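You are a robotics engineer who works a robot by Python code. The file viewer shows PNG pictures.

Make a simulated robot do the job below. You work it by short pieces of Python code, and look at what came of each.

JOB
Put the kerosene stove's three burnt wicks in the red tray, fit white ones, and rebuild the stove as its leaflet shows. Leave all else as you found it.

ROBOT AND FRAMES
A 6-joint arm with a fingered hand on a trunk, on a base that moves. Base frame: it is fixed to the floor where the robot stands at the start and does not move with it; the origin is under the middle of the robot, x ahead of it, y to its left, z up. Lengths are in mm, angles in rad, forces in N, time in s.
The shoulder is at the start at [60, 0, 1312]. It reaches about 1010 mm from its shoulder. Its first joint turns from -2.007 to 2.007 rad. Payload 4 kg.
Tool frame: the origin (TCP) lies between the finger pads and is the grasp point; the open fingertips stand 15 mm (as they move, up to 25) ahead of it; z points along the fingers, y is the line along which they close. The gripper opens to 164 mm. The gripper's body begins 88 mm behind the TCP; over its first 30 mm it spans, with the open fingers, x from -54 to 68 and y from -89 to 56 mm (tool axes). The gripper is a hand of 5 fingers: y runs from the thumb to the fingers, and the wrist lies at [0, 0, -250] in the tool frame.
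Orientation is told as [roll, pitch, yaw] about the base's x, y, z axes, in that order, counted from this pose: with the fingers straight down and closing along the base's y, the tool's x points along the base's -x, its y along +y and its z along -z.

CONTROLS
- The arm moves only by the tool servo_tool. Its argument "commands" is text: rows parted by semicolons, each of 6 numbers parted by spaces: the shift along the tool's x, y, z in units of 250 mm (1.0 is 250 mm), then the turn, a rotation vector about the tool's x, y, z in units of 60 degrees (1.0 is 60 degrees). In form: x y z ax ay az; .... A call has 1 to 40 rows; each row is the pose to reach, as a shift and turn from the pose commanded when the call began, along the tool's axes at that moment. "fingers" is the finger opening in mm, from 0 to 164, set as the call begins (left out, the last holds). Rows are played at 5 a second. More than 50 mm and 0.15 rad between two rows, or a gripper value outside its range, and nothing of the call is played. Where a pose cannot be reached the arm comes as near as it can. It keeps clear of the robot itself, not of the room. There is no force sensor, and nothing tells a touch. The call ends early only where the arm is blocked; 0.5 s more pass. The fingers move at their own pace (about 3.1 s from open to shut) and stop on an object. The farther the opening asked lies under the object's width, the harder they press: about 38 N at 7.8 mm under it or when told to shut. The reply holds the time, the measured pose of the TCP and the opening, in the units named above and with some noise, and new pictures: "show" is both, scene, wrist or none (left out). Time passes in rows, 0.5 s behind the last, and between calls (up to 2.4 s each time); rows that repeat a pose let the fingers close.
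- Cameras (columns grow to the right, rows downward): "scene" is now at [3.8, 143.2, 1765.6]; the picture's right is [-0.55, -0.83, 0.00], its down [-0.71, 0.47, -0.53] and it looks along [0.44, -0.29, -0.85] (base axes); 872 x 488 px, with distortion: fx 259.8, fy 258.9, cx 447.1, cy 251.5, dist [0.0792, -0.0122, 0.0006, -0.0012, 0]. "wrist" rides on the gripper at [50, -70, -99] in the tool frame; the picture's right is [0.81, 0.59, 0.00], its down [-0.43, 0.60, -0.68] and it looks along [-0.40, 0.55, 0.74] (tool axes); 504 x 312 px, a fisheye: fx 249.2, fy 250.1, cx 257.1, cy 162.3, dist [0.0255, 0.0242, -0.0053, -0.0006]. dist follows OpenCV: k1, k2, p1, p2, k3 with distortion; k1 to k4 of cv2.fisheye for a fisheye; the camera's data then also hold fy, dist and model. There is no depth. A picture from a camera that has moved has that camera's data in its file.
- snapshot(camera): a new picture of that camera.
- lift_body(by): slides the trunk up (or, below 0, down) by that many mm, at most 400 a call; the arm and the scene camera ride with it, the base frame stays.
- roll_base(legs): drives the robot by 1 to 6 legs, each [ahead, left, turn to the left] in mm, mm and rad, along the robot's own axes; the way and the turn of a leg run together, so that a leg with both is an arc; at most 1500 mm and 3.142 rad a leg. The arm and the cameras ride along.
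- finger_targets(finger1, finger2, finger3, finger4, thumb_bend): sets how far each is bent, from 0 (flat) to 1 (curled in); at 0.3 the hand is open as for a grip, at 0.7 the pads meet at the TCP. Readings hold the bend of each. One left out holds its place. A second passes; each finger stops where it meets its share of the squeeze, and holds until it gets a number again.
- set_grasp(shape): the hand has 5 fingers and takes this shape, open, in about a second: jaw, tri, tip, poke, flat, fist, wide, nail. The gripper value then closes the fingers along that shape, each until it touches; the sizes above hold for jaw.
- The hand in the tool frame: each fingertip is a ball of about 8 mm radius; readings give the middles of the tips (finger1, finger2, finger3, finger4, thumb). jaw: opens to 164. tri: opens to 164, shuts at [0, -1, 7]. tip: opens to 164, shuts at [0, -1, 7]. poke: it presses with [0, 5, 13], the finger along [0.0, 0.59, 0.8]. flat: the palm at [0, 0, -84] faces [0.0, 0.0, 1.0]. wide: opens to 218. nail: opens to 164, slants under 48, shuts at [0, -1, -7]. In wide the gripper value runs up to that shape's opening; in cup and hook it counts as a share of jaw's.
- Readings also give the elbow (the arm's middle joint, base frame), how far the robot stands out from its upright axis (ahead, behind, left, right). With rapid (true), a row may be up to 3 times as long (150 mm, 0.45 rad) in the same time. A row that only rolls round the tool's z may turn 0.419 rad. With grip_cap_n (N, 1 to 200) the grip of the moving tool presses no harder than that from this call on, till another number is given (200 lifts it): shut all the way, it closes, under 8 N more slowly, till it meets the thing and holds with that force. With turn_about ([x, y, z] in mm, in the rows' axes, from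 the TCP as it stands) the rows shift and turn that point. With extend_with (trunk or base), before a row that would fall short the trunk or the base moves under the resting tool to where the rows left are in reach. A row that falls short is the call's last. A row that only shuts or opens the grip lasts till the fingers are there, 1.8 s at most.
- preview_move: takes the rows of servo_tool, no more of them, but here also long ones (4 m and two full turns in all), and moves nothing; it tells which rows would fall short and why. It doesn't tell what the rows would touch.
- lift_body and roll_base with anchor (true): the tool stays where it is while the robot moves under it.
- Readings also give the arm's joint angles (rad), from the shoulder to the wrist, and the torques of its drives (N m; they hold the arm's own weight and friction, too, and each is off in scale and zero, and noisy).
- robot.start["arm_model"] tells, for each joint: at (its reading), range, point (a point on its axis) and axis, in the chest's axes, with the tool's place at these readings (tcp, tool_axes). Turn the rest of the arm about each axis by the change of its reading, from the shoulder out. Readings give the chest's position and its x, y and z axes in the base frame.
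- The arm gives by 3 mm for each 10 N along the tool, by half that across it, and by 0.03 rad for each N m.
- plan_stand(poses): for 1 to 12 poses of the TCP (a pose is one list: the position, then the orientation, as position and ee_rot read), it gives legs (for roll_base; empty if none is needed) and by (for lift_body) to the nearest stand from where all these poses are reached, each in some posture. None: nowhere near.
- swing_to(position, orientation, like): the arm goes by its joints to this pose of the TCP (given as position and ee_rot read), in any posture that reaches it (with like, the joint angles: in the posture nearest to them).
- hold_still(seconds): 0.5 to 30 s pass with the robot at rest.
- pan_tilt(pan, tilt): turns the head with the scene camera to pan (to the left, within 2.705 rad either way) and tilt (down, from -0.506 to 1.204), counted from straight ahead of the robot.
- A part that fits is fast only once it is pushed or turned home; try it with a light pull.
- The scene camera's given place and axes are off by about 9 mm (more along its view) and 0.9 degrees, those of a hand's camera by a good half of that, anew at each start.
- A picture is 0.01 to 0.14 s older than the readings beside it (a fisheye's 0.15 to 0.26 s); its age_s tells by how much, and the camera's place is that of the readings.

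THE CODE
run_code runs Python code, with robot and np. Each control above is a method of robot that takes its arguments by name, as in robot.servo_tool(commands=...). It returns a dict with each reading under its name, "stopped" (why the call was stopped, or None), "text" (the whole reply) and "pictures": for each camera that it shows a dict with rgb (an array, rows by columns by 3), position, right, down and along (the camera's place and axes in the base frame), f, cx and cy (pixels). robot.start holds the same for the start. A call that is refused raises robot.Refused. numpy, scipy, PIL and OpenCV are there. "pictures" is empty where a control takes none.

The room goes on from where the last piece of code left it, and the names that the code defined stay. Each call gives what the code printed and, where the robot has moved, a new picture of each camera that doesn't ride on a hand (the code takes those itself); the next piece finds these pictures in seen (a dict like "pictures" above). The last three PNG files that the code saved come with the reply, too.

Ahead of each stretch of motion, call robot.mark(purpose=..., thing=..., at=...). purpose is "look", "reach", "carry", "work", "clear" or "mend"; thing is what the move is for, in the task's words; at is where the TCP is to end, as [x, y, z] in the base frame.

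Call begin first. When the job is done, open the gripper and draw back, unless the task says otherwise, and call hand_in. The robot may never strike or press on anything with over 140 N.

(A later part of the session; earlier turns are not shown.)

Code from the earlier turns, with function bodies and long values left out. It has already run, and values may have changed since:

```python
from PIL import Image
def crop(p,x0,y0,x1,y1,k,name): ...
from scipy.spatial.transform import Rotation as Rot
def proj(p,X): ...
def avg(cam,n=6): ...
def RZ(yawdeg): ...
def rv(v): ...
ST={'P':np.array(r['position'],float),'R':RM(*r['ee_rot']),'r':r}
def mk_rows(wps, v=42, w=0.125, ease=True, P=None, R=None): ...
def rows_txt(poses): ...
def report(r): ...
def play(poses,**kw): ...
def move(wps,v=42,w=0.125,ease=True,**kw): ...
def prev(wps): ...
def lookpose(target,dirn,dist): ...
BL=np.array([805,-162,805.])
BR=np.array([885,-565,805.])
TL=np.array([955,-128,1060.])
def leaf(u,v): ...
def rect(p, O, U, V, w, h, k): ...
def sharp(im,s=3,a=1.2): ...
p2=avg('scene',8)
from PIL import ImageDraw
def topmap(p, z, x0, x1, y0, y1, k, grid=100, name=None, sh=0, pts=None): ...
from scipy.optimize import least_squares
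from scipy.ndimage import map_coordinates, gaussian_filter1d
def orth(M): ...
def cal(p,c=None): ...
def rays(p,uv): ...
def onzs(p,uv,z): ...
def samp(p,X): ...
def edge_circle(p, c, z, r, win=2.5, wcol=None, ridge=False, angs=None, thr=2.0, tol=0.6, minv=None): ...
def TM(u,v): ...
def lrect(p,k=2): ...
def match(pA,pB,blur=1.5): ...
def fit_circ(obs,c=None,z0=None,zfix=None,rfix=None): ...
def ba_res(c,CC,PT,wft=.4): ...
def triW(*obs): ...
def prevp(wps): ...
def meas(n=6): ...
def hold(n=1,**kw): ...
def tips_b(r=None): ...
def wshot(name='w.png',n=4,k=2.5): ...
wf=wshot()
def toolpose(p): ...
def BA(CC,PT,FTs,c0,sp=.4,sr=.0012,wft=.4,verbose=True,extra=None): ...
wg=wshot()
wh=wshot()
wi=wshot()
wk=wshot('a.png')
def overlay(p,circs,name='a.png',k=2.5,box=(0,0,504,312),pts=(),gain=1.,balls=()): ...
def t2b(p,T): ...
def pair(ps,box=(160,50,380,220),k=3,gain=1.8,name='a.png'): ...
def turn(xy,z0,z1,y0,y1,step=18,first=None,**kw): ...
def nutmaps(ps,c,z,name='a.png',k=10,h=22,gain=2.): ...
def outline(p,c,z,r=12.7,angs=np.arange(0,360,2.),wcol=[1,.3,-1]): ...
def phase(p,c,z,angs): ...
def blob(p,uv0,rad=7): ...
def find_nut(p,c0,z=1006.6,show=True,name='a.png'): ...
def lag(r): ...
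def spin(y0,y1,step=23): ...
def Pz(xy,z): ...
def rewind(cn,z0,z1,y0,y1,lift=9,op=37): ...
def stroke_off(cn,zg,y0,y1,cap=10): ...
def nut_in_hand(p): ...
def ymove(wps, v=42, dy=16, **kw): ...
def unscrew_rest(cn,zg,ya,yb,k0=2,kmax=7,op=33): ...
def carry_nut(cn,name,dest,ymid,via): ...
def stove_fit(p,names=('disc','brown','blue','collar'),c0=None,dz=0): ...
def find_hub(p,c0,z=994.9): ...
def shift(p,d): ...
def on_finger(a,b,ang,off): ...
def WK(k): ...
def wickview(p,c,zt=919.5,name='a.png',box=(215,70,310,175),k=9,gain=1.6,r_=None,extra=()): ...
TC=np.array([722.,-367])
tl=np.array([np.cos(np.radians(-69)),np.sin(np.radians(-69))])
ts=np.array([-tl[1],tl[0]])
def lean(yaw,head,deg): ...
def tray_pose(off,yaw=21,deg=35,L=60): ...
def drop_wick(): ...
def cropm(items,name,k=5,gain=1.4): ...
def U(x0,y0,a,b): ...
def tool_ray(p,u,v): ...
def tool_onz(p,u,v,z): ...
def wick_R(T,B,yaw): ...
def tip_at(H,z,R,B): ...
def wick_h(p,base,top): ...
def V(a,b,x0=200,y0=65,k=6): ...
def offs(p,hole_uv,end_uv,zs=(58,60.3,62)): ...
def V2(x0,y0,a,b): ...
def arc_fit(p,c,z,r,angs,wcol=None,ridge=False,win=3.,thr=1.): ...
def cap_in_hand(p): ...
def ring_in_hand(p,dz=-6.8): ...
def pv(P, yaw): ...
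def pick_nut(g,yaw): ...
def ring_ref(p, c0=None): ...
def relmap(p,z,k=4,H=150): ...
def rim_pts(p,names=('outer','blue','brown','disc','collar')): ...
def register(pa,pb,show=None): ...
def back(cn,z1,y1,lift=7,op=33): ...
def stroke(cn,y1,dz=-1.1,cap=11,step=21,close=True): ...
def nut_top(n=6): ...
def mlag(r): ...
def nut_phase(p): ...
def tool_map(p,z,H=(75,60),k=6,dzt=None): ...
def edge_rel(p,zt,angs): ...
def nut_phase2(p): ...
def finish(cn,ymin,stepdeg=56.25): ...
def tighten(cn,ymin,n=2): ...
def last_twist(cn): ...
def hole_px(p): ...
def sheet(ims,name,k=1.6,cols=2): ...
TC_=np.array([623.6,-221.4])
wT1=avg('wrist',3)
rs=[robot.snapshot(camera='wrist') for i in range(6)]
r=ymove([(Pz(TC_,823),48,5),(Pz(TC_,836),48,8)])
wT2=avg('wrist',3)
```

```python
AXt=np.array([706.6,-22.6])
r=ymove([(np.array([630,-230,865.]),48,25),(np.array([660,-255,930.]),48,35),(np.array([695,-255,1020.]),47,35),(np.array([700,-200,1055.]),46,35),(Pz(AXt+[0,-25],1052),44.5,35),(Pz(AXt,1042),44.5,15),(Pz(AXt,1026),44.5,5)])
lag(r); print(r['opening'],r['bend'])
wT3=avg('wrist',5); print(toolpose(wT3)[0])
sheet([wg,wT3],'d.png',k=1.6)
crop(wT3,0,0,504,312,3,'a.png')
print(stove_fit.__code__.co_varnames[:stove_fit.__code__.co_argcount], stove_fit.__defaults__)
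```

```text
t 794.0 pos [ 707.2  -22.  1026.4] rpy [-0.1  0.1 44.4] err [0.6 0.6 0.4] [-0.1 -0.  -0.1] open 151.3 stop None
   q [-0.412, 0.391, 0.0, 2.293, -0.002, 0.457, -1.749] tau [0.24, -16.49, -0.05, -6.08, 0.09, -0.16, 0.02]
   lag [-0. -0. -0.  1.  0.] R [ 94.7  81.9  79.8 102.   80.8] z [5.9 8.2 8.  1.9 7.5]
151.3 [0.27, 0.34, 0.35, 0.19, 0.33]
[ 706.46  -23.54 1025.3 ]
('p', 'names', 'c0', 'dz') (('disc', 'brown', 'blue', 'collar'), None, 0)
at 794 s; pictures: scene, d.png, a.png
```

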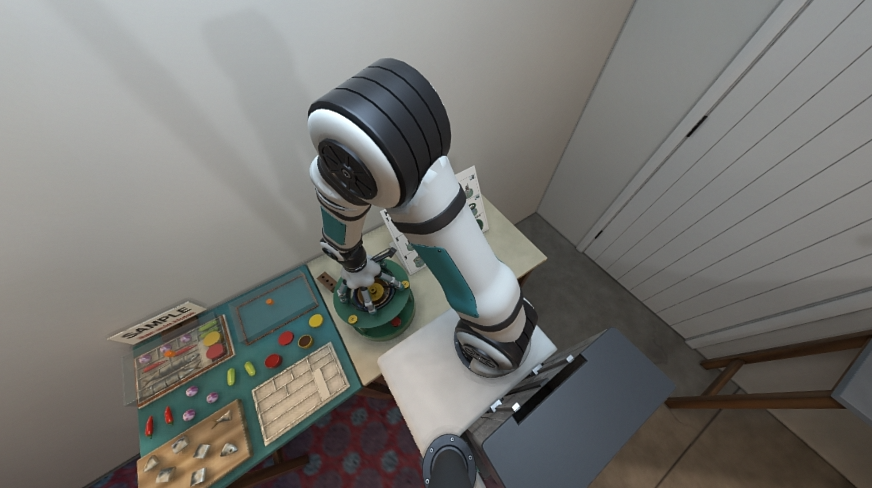

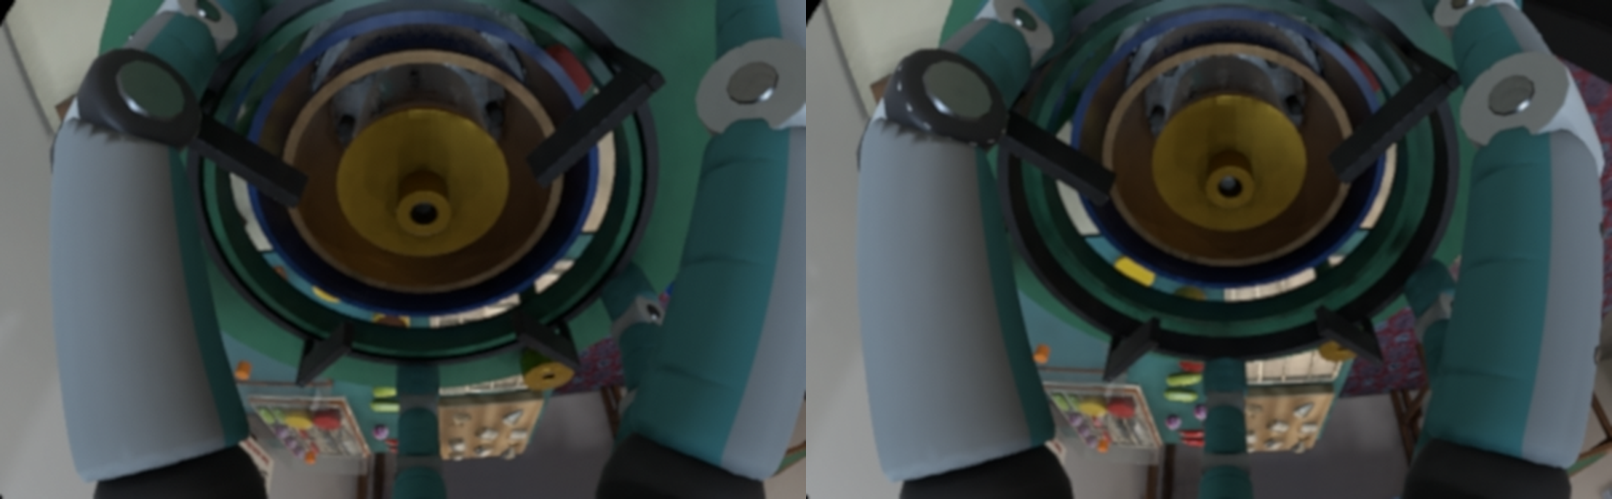

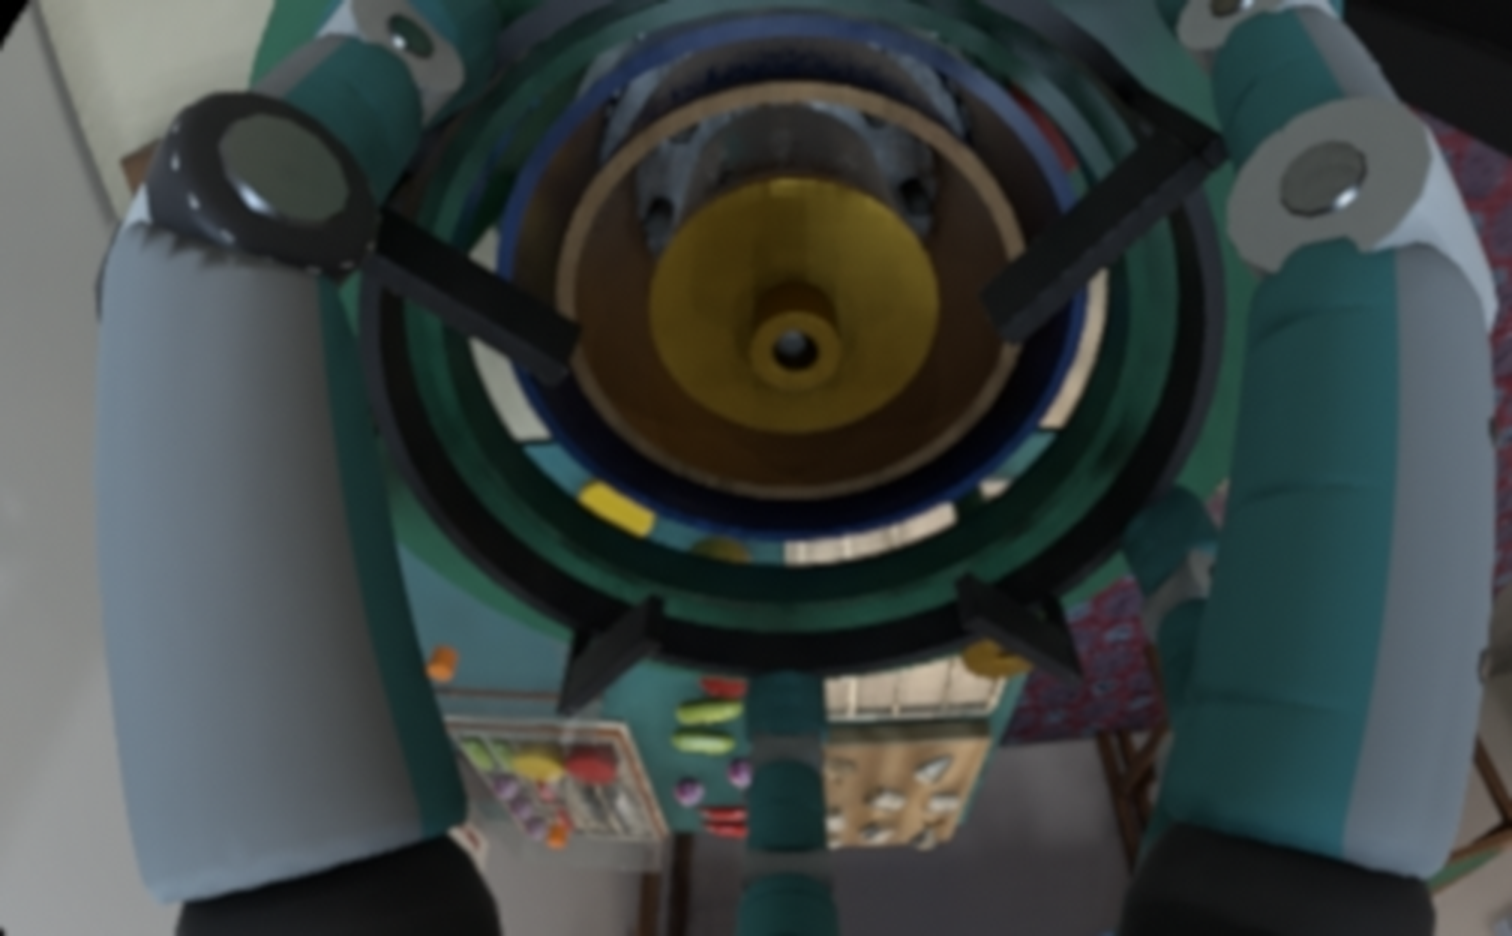

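```python
for nm_,p_ in (('wg',wg),('wh',wh),('wT3',wT3)):
    print(nm_, toolpose(p_)[0])
    try: print(stove_fit(p_))
    except Exception as e: print(e)

def ring_edges(p,c,z,r,win,sign,angs,ch=lambda a:a.sum(-1)):
    # radial profile edges; returns pixel coords
    p=cal(p); out=[]
    img=p['rgb'].astype(float)
    for a in np.radians(angs):
        rr=np.arange(r-win,r+win+.01,.1)
        da=np.radians(np.linspace(-1.5,1.5,7))
        prof=0
        for d in da:
            X=np.c_[c[0]+rr*np.cos(a+d),c[1]+rr*np.sin(a+d),np.full(len(rr),z)]
            uv=proj(p,X)
            if uv[:,1].min()<1 or uv[:,1].max()>310: prof=None;break
            prof=prof+ch(np.stack([map_coordinates(img[...,k],[uv[:,1],uv[:,0]],order=1) for k in range(3)],-1))
        if prof is None: continue
        g=sign*gaussian_filter1d(prof/7,4,order=1)*10
        i=np.argmax(g[3:-3])+3
        out.append((np.degrees(a),rr[i],g[i]))
    return np.array(out)
def polar(p,c,z,name,r0=55,r1=90):
    p=cal(p); a=np.radians(np.arange(0,360,.25)); rr=np.arange(r0,r1,.1)
    A_,R_=np.meshgrid(a,rr); X=np.c_[(c[0]+R_*np.cos(A_)).ravel(),(c[1]+R_*np.sin(A_)).ravel(),np.full(A_.size,z)]
    uv=proj(p,X); img=p['rgb'].astype(float)
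    o=np.stack([map_coordinates(img[...,k],[uv[:,1],uv[:,0]],order=1) for k in range(3)],-1).reshape(len(rr),len(a),3)
    o=np.clip((o/255)**0.6*330,0,255).astype(np.uint8)
    I=Image.fromarray(o); d=ImageDraw.Draw(I)
    for r_ in (60,65,69.2,72,77,80,85):
        y=(r_-r0)*10
        for x in range(0,1440,20): d.point([x,y],fill=(255,0,255)); d.point([x+1,y],fill=(255,0,255))
        d.text((0,y),str(r_),fill=(255,255,0))
    return I
tp=toolpose(wT3)[0]; tg=toolpose(wg)[0]
ims=[polar(wT3,tp[:2],1002.2,''),polar(wT3,tp[:2],tp[2]-18,''),polar(wg,tg[:2],1002.2,'')]
S_=Image.new('RGB',(1440,1050))
for i,I in enumerate(ims): S_.paste(I,(0,350*i))
S_.save('e.png')
```

```text
],
       [277.24, 155.35],
       [282.26, 154.4 ],
       [287.28, 153.37],
       [292.17, 151.89],
       [296.98, 150.14],
       [301.8 , 148.3 ],
       [306.52, 146.18],
       [311.19, 143.87],
       [315.54, 141.07],
       [319.65, 137.95],
       [330.34, 126.93],
       [342.25, 109.82],
       [349.58,  72.91],
       [349.14,  67.21],
       [348.24,  61.46],
       [346.86,  55.7 ],
       [344.6 ,  50.15],
       [341.98,  44.64],
       [338.75,  39.36],
       [335.3 ,  34.09],
       [331.24,  29.12],
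       [326.95,  24.19],
       [321.98,  19.77],
       [316.59,  15.7 ],
       [310.64,  12.29],
       [304.45,   9.19],
       [298.05,   6.41],
       [228.55,   7.19],
       [216.2 ,  13.31],
       [210.72,  17.26],
       [205.35,  21.19],
       [200.49,  25.58],
       [195.95,  30.16],
       [191.98,  35.09],
       [188.6 ,  40.31],
       [185.58,  45.6 ],
       [182.9 ,  50.95],
       [180.69,  56.41],
       [179.24,  62.02],
       [178.1 ,  67.59],
       [177.57,  73.16],
       [177.6 ,  78.68]])), 'collar': (array([705.35, -22.48,  69.36]), array([[171.43, 129.07],
       [174.72, 134.14],
       [178.53, 138.86],
       [182.31, 143.45],
       [186.19, 147.91],
       [190.7 , 151.86],
       [238.47, 174.78],
       [244.36, 175.72],
       [250.24, 176.61],
       [335.23, 152.76],
       [358.63, 124.3 ],
       [364.13, 112.83],
       [368.17, 100.42],
       [196.9 ,  10.16],
       [190.27,  15.34],
       [184.95,  21.66],
       [179.24,  27.32],
       [174.53,  33.62],
       [170.73,  40.32],
       [166.54,  46.59],
       [163.55,  53.34],
       [161.92,  60.44],
       [159.7 ,  67.11],
       [159.25,  74.09],
       [158.18,  80.74],
       [159.25,  87.51]]))}
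wT3 [ 706.46  -23.54 1025.3 ]
disc [705.79 -24.04  30.54] (90, 0.14)
brown [705.83 -23.9   47.72] (71, 0.15)
blue [706.18 -23.92  60.14] (53, 0.2)
collar [707.23 -22.35  68.35] (21, 0.18)
{'disc': (array([705.79, -24.04,  30.54]), array([[215.86, 101.06],
       [215.81, 103.93],
       [216.14, 106.78],
       [216.69, 109.56],
       [217.45, 112.28],
       [218.41, 114.91],
       [219.28, 117.53],
       [220.34, 120.08],
       [222.  , 122.39],
       [223.55, 124.68],
       [225.26, 126.87],
       [227.13, 128.95],
       [229.25, 130.82],
       [231.48, 132.55],
       [233.54, 134.4 ],
       [235.92, 135.95],
       [238.24, 137.55],
       [240.96, 138.61],
       [243.49, 139.93],
       [246.28, 140.78],
       [249.02, 141.7 ],
       [251.86, 142.35],
       [254.77, 142.73],
       [257.68, 142.95],
       [260.6 , 143.  ],
       [263.52, 143.47],
       [266.47, 143.43],
       [269.42, 143.23],
       [272.43, 143.09],
       [275.26, 142.24],
       [278.06, 141.34],
       [280.95, 140.6 ],
       [283.94, 139.9 ],
       [286.63, 138.63],
       [289.31, 137.3 ],
       [291.73, 135.64],
       [294.22, 134.01],
       [296.6 , 132.24],
       [299.29, 130.61],
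       [300.99, 128.25],
       [303.23, 126.18],
       [305.21, 123.89],
       [306.64, 121.33],
       [307.74, 118.64],
       [309.47, 116.07],
       [310.02, 113.2 ],
       [310.77, 110.35],
       [311.61, 107.45],
       [312.08, 104.47],
       [312.47, 101.42],
       [312.3 ,  98.36],
       [311.89,  95.29],
       [311.37,  92.19],
       [310.45,  89.15],
       [309.57,  86.03],
       [307.83,  83.22],
       [306.13,  80.36],
       [304.32,  77.51],
       [302.13,  74.86],
       [299.69,  72.34],
       [297.15,  69.86],
       [294.16,  67.8 ],
       [291.18,  65.66],
       [287.82,  64.  ],
       [284.4 ,  62.43],
       [280.77,  61.24],
       [277.09,  60.15],
       [273.32,  59.32],
       [269.47,  58.74],
       [265.57,  58.6 ],
       [261.68,  58.73],
       [257.8 ,  58.96],
       [253.98,  59.62],
       [250.25,  60.53],
       [246.62,  61.69],
       [243.2 ,  63.24],
       [239.79,  64.71],
       [236.72,  66.67],
       [233.85,  68.81],
       [230.87,  70.73],
       [228.31,  73.08],
       [226.11,  75.67],
       [224.16,  78.36],
       [222.46,  81.13],
       [220.58,  83.73],
       [219.53,  86.7 ],
       [218.43,  89.56],
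       [217.12,  92.31],
       [216.51,  95.24],
       [216.14,  98.17]])), 'brown': (array([705.83, -23.9 ,  47.72]), array([[188.42, 100.01],
       [193.25, 121.69],
       [195.35, 125.56],
       [197.06, 129.47],
       [199.55, 133.06],
       [202.27, 136.45],
       [204.87, 139.83],
       [214.83, 148.22],
       [222.07, 152.91],
       [225.69, 155.19],
       [237.92, 159.88],
       [246.51, 161.65],
       [250.75, 162.64],
       [255.09, 163.31],
       [259.5 , 163.45],
       [263.9 , 163.56],
       [268.34, 163.64],
       [272.73, 163.1 ],
       [277.13, 162.53],
       [281.47, 161.63],
       [285.83, 160.69],
       [290.1 , 159.43],
       [294.25, 157.85],
       [298.42, 156.22],
       [302.38, 154.19],
       [306.2 , 151.95],
       [310.06, 149.64],
       [313.6 , 146.97],
       [316.97, 144.08],
       [320.26, 141.06],
       [323.58, 137.94],
       [326.6 , 134.55],
       [329.04, 130.82],
       [331.21, 126.93],
       [333.77, 123.03],
       [335.39, 118.82],
       [337.74,  81.46],
       [335.9 ,  76.75],
       [334.09,  71.92],
       [331.85,  67.16],
       [329.04,  62.59],
       [325.66,  58.28],
       [322.39,  53.71],
       [317.57,  50.45],
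       [313.37,  46.47],
       [308.46,  43.19],
       [303.69,  39.5 ],
       [298.04,  37.06],
       [292.29,  34.72],
       [286.31,  32.79],
       [267.39,  30.08],
       [260.99,  30.55],
       [254.63,  30.95],
       [248.4 ,  32.17],
       [242.29,  33.66],
       [236.31,  35.41],
       [230.61,  37.75],
       [224.82,  39.85],
       [220.16,  43.69],
       [215.05,  46.66],
       [210.86,  50.62],
       [206.82,  54.55],
       [202.78,  58.37],
       [199.39,  62.63],
       [196.57,  67.14],
       [193.56,  71.45],
       [192.19,  76.45],
       [190.48,  81.13],
       [189.33,  85.89],
       [188.59,  90.64],
       [188.24,  95.35]])), 'blue': (array([706.18, -23.92,  60.14]), array([[173.01, 123.24],
       [232.04, 174.85],
       [237.46, 175.76],
       [248.  , 177.93],
       [253.37, 178.57],
       [258.77, 178.94],
       [316.07, 164.6 ],
       [320.83, 161.83],
       [325.02, 158.44],
       [329.71, 155.33],
       [344.28, 138.98],
       [347.3 , 134.34],
       [350.14, 129.5 ],
       [352.53, 124.41],
       [354.83, 119.16],
       [356.64, 113.69],
       [358.19, 108.03],
       [358.88, 102.21],
       [360.17,  96.15],
       [354.91,  64.99],
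       [351.99,  58.89],
       [348.65,  52.83],
       [344.72,  46.94],
       [340.35,  41.14],
       [335.4 ,  35.58],
       [329.75,  30.46],
       [323.34,  26.01],
       [316.48,  22.04],
       [309.29,  18.42],
       [301.8 ,  15.15],
       [293.9 ,  12.65],
       [285.87,  10.19],
       [277.5 ,   8.74],
       [268.98,   8.34],
       [260.44,   8.22],
       [251.92,   8.78],
       [243.46,   9.81],
       [235.3 ,  12.05],
       [227.24,  14.35],
       [219.8 ,  17.95],
       [212.43,  21.38],
       [205.78,  25.8 ],
       [199.3 ,  30.2 ],
       [193.56,  35.27],
       [188.37,  40.67],
       [183.62,  46.22],
       [179.58,  52.1 ],
       [176.13,  58.14],
       [173.26,  64.29],
       [170.64,  70.36],
       [169.22,  76.72],
       [168.18,  82.96],
       [167.5 ,  89.1 ]])), 'collar': (array([707.23, -22.35,  68.35]), array([[144.27, 113.25],
       [145.22, 120.26],
       [147.14, 127.05],
       [149.54, 133.57],
       [151.67, 139.92],
       [155.32, 145.83],
       [220.34, 196.73],
       [320.08, 188.95],
       [370.16, 140.5 ],
       [379.37,  93.48],
       [322.33,  11.62],
       [208.4 ,   9.96],
       [190.12,  19.28],
       [182.5 ,  25.62],
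       [174.63,  31.34],
       [168.21,  38.25],
       [162.09,  45.11],
       [157.88,  53.04],
       [153.81,  60.63],
       [150.5 ,  68.31],
       [147.43,  75.82]]))}
at 794 s; pictures: e.png
```

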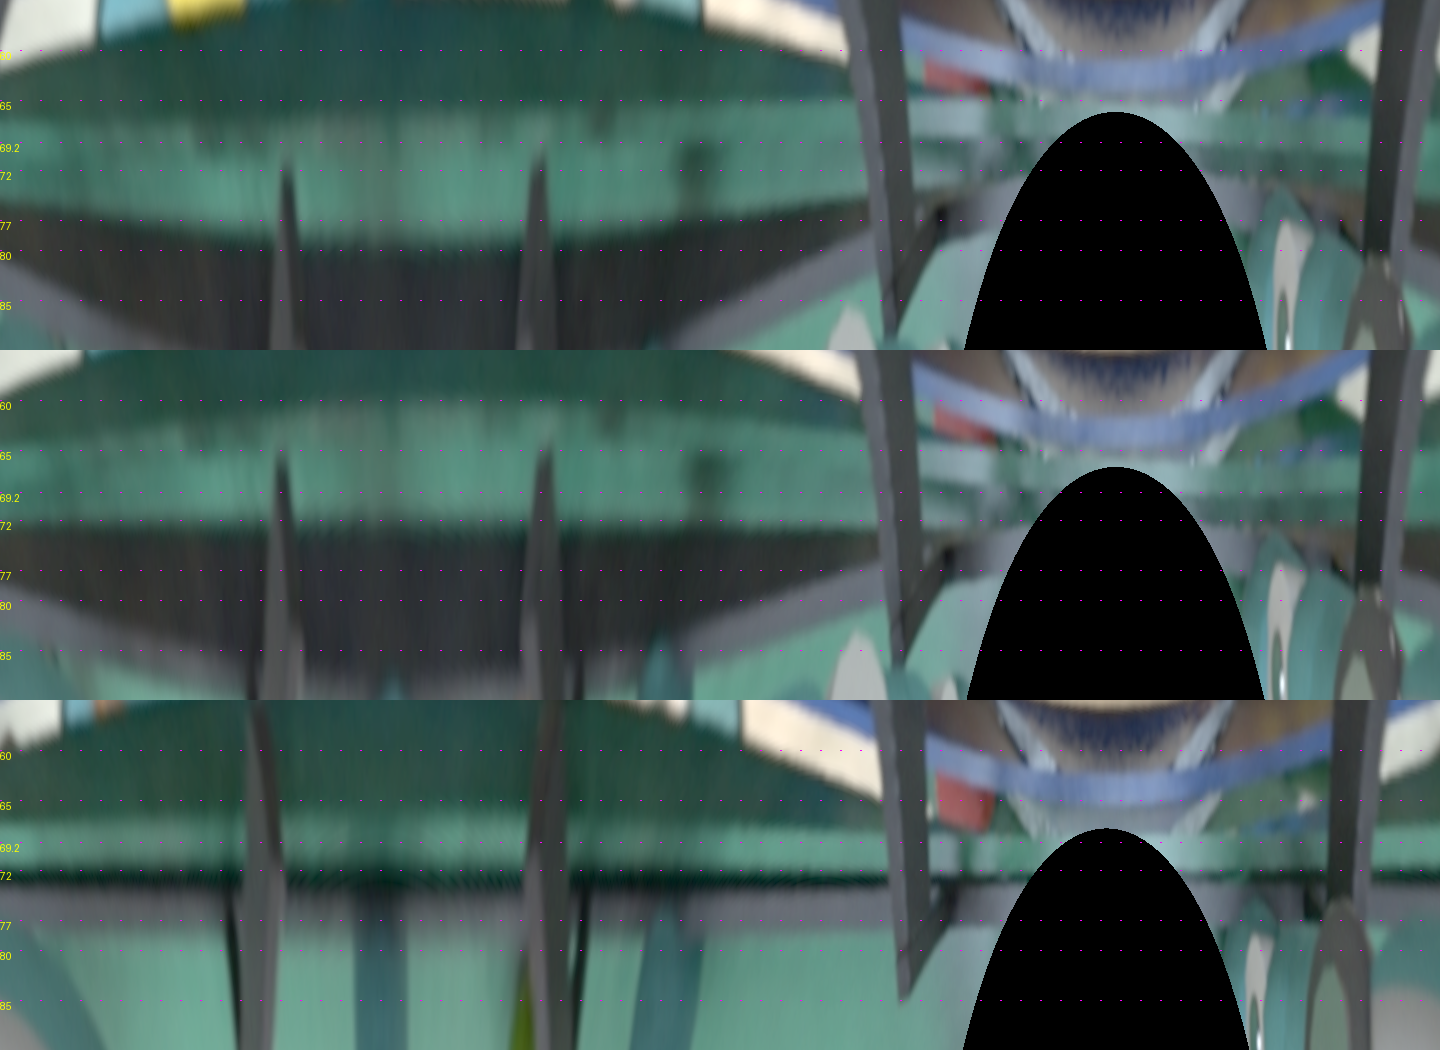

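```python
def fitring(p,c,z,r,win,sign,angs,rfix=None,ch=lambda a:a.sum(-1)):
    e=ring_edges(p,c,z,r,win,sign,angs,ch)
    pc=cal(p); a=np.radians(e[:,0]); X=np.c_[c[0]+e[:,1]*np.cos(a),c[1]+e[:,1]*np.sin(a),np.full(len(a),z)]
    o=np.array(pc['position']); D=X-o
    def res(x):
        if rfix is None: Y=X; R_=x[2]
        else: Y=o+D*((x[2]-o[2])/D[:,2:3]); R_=rfix
        return np.hypot(Y[:,0]-x[0],Y[:,1]-x[1])-R_
    s=least_squares(res,[c[0],c[1],r if rfix is None else z],loss='soft_l1',f_scale=.2)
    return s.x, np.median(np.abs(s.fun)), len(a)
gch=lambda a:a[...,1]
A1=[a for a in list(range(-20,55,3))+list(range(78,128,3))+list(range(142,205,3))]
A2=A1+list(range(229,240,3))+list(range(316,340,3))
for nm_,p_ in (('wf',wf),('wg',wg),('wh',wh),('wT3',wT3)):
    t_=toolpose(p_)[0]
    x,e,n=fitring(p_,t_[:2],1002.2,66.3,2.5,1,A1,None,gch); print(nm_,'collar in',x-[t_[0],t_[1],0],e,n)
    x,e,n=fitring(p_,t_[:2],1002.2,66.3,2.5,1,A1,66.8,gch); print(nm_,'collar in fixR',x-t_,e,n)
x,e,n=fitring(wg,tg[:2],1002.2,77.2,2,1,A1,None,gch); print('wg hoop out',x-[tg[0],tg[1],0],e,n)
for nm_,p_ in (('wh',wh),('wT3',wT3),('wT2',wT2)):
    t_=toolpose(p_)[0]
    x,e,n=fitring(p_,t_[:2],t_[2]-17.5,72.8,2.5,-1,A1,None,gch); print(nm_,'hoop in',x-[t_[0],t_[1],0],e,n)
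    x,e,n=fitring(p_,t_[:2],t_[2]-17.5,72.8,2.5,-1,A1,73,gch); print(nm_,'hoop in fixR',x-t_,e,n)
```

```text
wf collar in [ 0.53 -1.44 67.13] 0.07526025047128826 63
wf collar in fixR [  0.58  -1.81 -12.99] 0.07503988240739545 63
wg collar in [-0.06 -0.86 67.65] 0.06752167877363036 63
wg collar in fixR [ 0.09 -1.81 -5.08] 0.06629986247942554 63
wh collar in [-0.78 -1.62 67.16] 0.08953916445572929 63
wh collar in fixR [ -0.71  -2.03 -47.48] 0.08972351835566883 63
wT3 collar in [ 0.91  0.75 66.31] 0.07993038312504552 63
wT3 collar in fixR [  0.8    1.32 -23.97] 0.08086684893991958 63
wg hoop out [-0.14  0.23 78.07] 0.18702930742030333 63
wh hoop in [-0.06  0.93 73.57] 0.08307913050063576 63
wh hoop in fixR [  0.03   0.32 -16.64] 0.08151940932749824 63
wT3 hoop in [ 0.   -0.74 72.03] 0.062493193526279356 63
wT3 hoop in fixR [ -0.2    0.28 -19.  ] 0.06245198113269623 63
wT2 hoop in [-0.09 -0.15 72.12] 0.07468378934190412 63
wT2 hoop in fixR [ -0.33   0.77 -18.85] 0.07589398771318656 63
at 794 s; pictures: none, as the robot has not moved
```

```python
AXt2=AXt+[0.7,1.8]
r=ymove([(Pz(AXt2,1023),44.5,2),(Pz(AXt2,1014),44.5,2)])
lag(r); print(r['opening'],r['bend'])
wT4=avg('wrist',5); t_=toolpose(wT4)[0]; print(t_)
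x,e,n=fitring(wT4,t_[:2],1002.2,66.8,2.5,1,A1,67.65,gch); print('collar in fixR',x-t_,e,n)
sheet([wg,wT4],'d.png',k=1.6)
ims=[polar(wT4,t_[:2],1002.2,''),polar(wg,tg[:2],1002.2,'')]
S_=Image.new('RGB',(1440,700))
for i,I in enumerate(ims): S_.paste(I,(0,350*i))
S_.save('e.png')
```

```text
t 796.1 pos [ 707.9  -21.1 1013.5] rpy [-0.1  0.1 44.4] err [ 0.6 -0.3 -0.5] [-0.1 -0.  -0.1] open 151.3 stop None
   q [-0.415, 0.429, 0.0, 2.285, -0.002, 0.428, -1.745] tau [-0.35, -16.64, -0.27, -6.11, 0.13, -0.14, 0.08]
   lag [-0.  1. -0.  0.  0.] R [ 94.7  81.7  79.8 103.7  80.8] z [5.9 8.4 8.  1.8 7.5]
151.3 [0.27, 0.34, 0.35, 0.18, 0.33]
[ 707.22  -21.41 1014.13]
collar in fixR [  0.18   0.81 -11.76] 0.1314479908051709 63
at 796 s; pictures: scene, d.png, e.png
```

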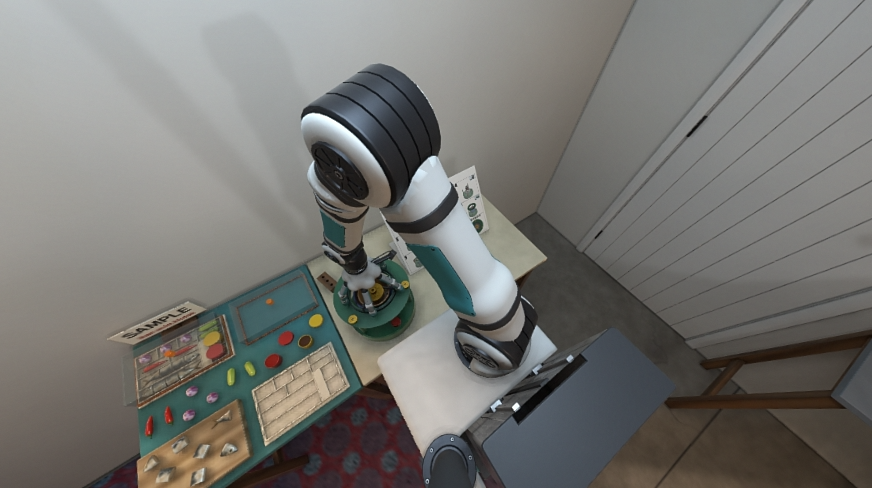

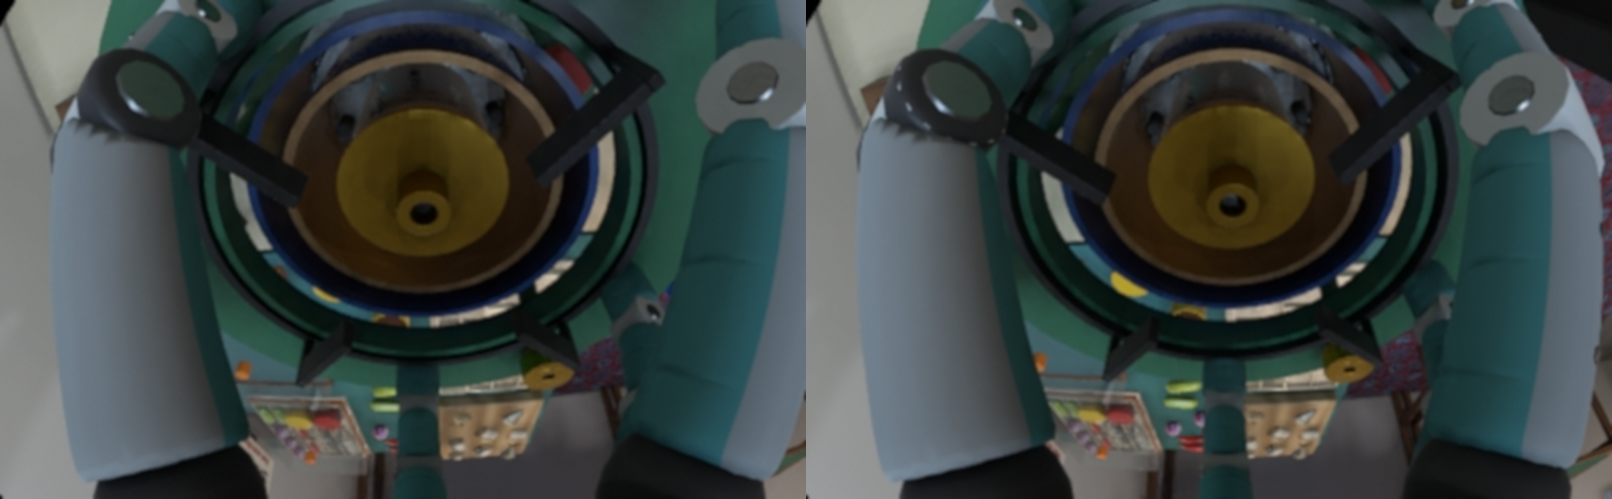

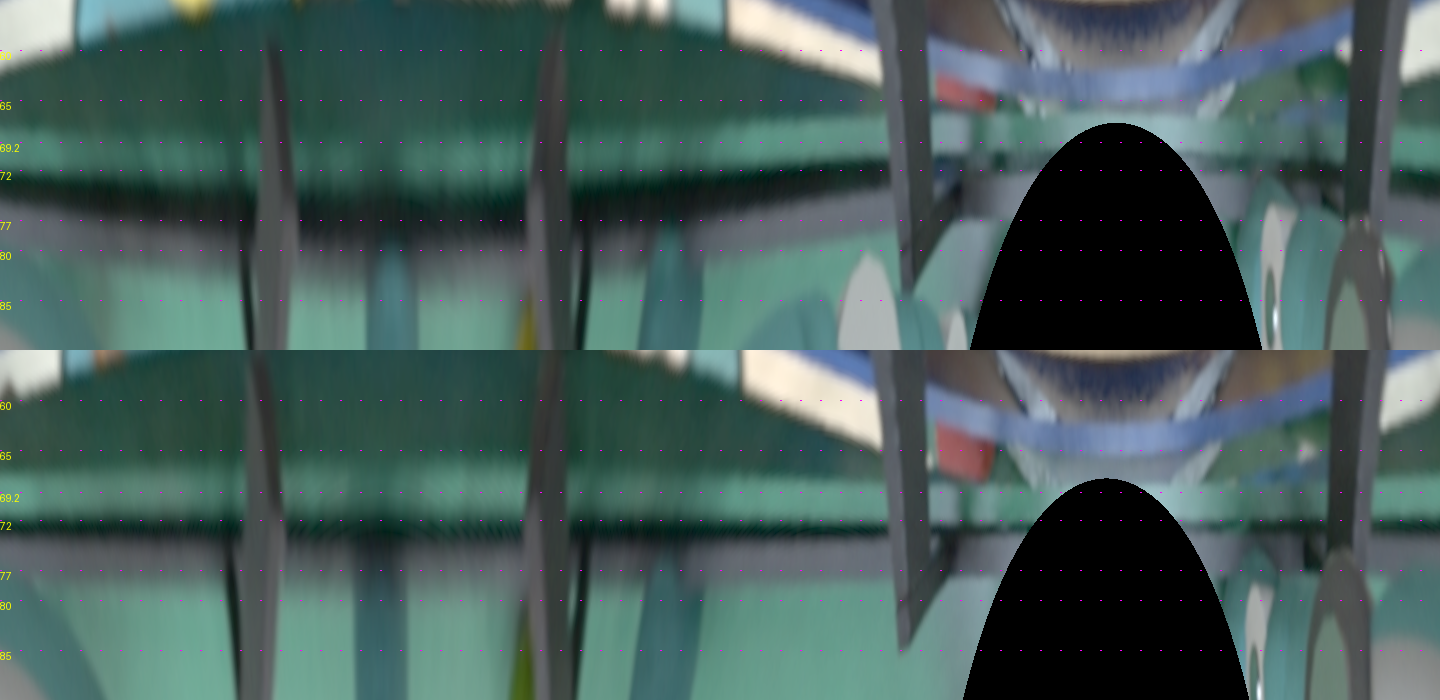

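```python
r=ymove([(Pz(AXt2+[0.2,0.3],1010.6),44.5,1.5)]); lag(r)
robot.mark(purpose='clear',thing='trivet',at=[707,-21,1075])
r=hold(3,fingers=164); lag(r); print(r['opening'],r['bend'])
wT5=avg('wrist',5); t_=toolpose(wT5)[0]; print(t_)
x,e,n=fitring(wT5,t_[:2],1002.2,66.8,2.5,1,A1,67.65,gch); print('collar in fixR',x-t_,e,n)
sheet([wg,wT5],'d.png',k=1.6)
ims=[polar(wT5,t_[:2],1002.2,''),polar(wg,tg[:2],1002.2,'')]
S_=Image.new('RGB',(1440,700))
for i,I in enumerate(ims): S_.paste(I,(0,350*i))
S_.save('e.png')
```

```text
t 797.2 pos [ 707.6  -20.6 1011.2] rpy [-0.1  0.  44.4] err [ 0.1 -0.1  0.6] [-0.1 -0.1 -0.1] open 151.2 stop None
   q [-0.415, 0.436, 0.0, 2.283, -0.002, 0.421, -1.745] tau [0.53, -16.09, 0.01, -5.35, 0.16, -0.11, 0.1]
   lag [-0.  1. -0.  0.  0.] R [ 94.7  81.7  79.8 102.9  80.8] z [5.9 8.4 8.  1.4 7.5]
t 799.0 pos [ 708.   -20.4 1011.3] rpy [-0.1  0.  44.4] err [0.5 0.1 0.7] [-0.1 -0.1 -0.1] open 163.8 stop None
   q [-0.415, 0.436, 0.0, 2.281, -0.002, 0.422, -1.744] tau [0.23, -16.3, 0.12, -5.07, 0.09, -0.12, 0.1]
   lag [-0. -0.  0. -1.  0.] R [116.4  90.2  89.3 118.   89.8] z [-10.9   7.4   7.  -10.4   6.8]
163.8 [0.0, 0.3, 0.3, 0.0, 0.3]
[ 707.69  -20.44 1010.28]
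collar in fixR [-0.16  0.46 -9.08] 0.05988980448273651 63
at 799 s; pictures: scene, d.png, e.png
```

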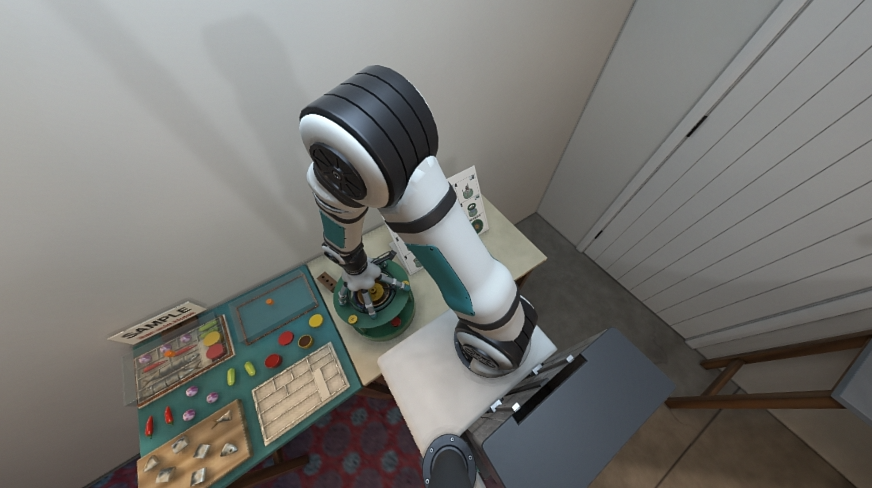

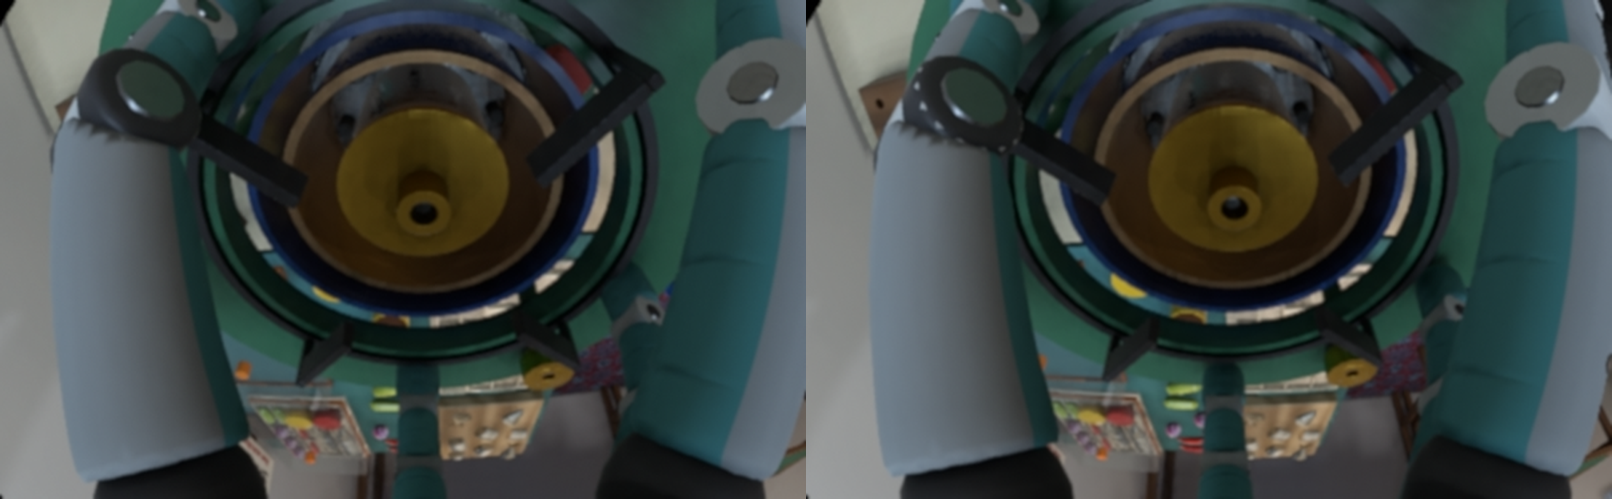

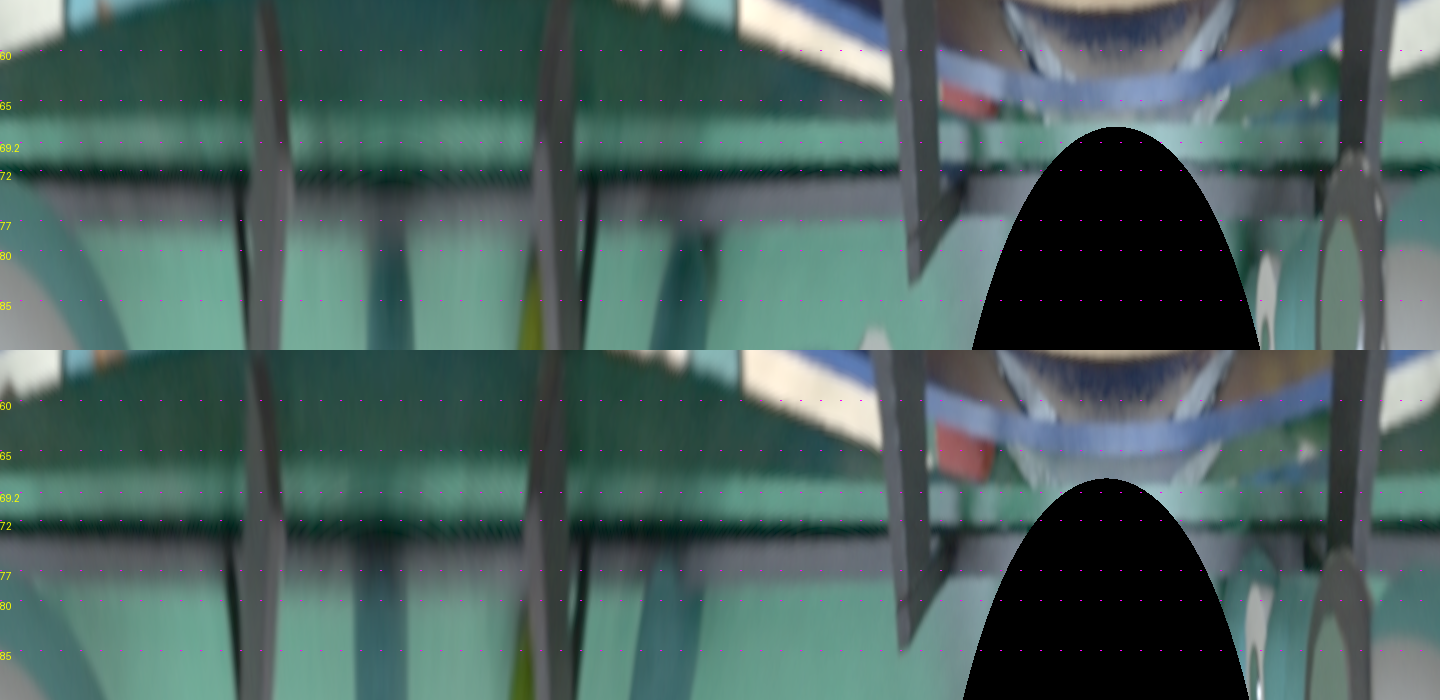

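```python
print('TC',TC,'tl',tl,'ts',ts,'BL',BL,'BR',BR,'TL',TL)
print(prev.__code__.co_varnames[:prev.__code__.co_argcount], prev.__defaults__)
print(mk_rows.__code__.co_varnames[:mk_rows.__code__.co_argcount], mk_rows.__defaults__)
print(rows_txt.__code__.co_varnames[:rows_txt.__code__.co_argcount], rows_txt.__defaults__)
def rowstr(poses):
    out=[]
    for P_,R_ in poses:
        d=ST['R'].T@(P_-ST['P'])/250; w=Rot.from_matrix(ST['R'].T@R_).as_rotvec()/np.radians(60)
        out.append(' '.join('%.4f'%x for x in np.r_[d,w]))
    return '; '.join(out)
for end in ([720,-300,1160.],[700,-330,1150.],[730,-250,1160.]):
    print(end, robot.preview_move(commands=rowstr([(Pz(AXt2,1075),RZ(44.5)),(np.array([715,-100,1130.]),RZ(35)),(np.array(end),RZ(15))]))['text'])
```

```text
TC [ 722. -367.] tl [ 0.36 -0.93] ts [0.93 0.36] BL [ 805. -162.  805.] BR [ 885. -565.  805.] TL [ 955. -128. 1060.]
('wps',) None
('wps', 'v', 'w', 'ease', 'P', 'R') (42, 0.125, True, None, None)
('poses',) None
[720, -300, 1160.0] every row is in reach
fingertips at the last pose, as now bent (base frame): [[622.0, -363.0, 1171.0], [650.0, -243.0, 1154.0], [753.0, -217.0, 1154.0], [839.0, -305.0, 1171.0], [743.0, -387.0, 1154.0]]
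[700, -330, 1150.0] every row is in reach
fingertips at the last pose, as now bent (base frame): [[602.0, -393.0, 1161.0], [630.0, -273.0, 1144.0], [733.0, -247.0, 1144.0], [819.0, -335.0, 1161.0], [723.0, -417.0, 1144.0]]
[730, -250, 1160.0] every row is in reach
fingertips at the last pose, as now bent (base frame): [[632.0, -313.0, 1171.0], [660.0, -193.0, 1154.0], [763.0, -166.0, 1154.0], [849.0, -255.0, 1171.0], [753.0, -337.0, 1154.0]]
at 799 s; pictures: scene
```

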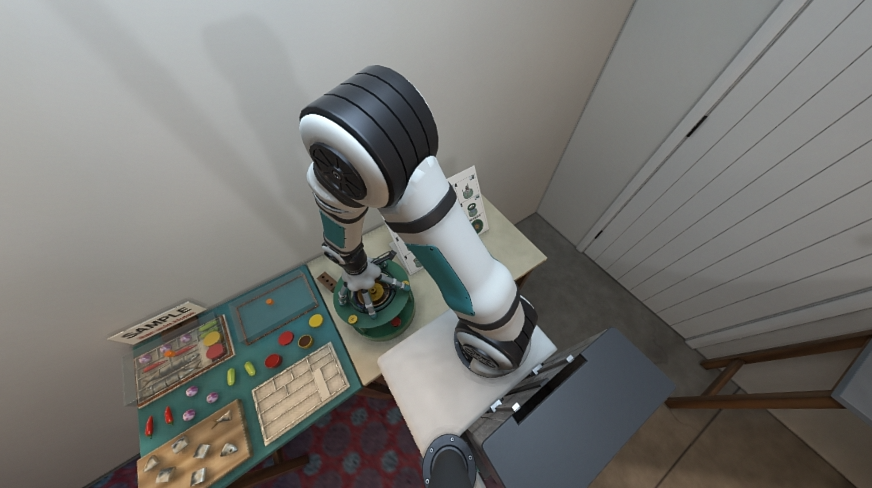

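```python
robot.mark(purpose='clear',thing='stove',at=[705,-410,1150])
r=ymove([(Pz(AXt2+[0.2,0.3],1030),44.5,8),(Pz(AXt2+[0.2,0.3],1070),44.5,20),(np.array([715,-110,1130.]),44.5,38),(np.array([708,-380,1150.]),44.5,40),(np.array([705,-410,1150.]),44.5,10)])
wEnd=avg('wrist',6); pEnd=avg('scene',8)
crop(wEnd,0,0,504,312,3,'a.png')
I1=Image.fromarray(p2['rgb'][225:360,300:460]).resize((800,675),Image.LANCZOS); I2=Image.fromarray(pEnd['rgb'][225:360,300:460]).resize((800,675),Image.LANCZOS)
S_=Image.new('RGB',(1600,675)); S_.paste(I1,(0,0)); S_.paste(I2,(800,0)); S_.save('d.png')
```

```text
t 803.8 pos [ 704.9 -411.4 1148.8] rpy [-0.1  0.  44.4] err [-0.1 -1.4 -1.2] [-0.1 -0.1 -0.1] open 163.8 stop None
   q [0.681, 0.03, 0.0, 2.339, 0.0, 0.771, -2.843] tau [-0.26, -11.37, 0.63, -8.06, 0.16, -0.18, 0.16]
at 804 s; pictures: scene, a.png, d.png
```

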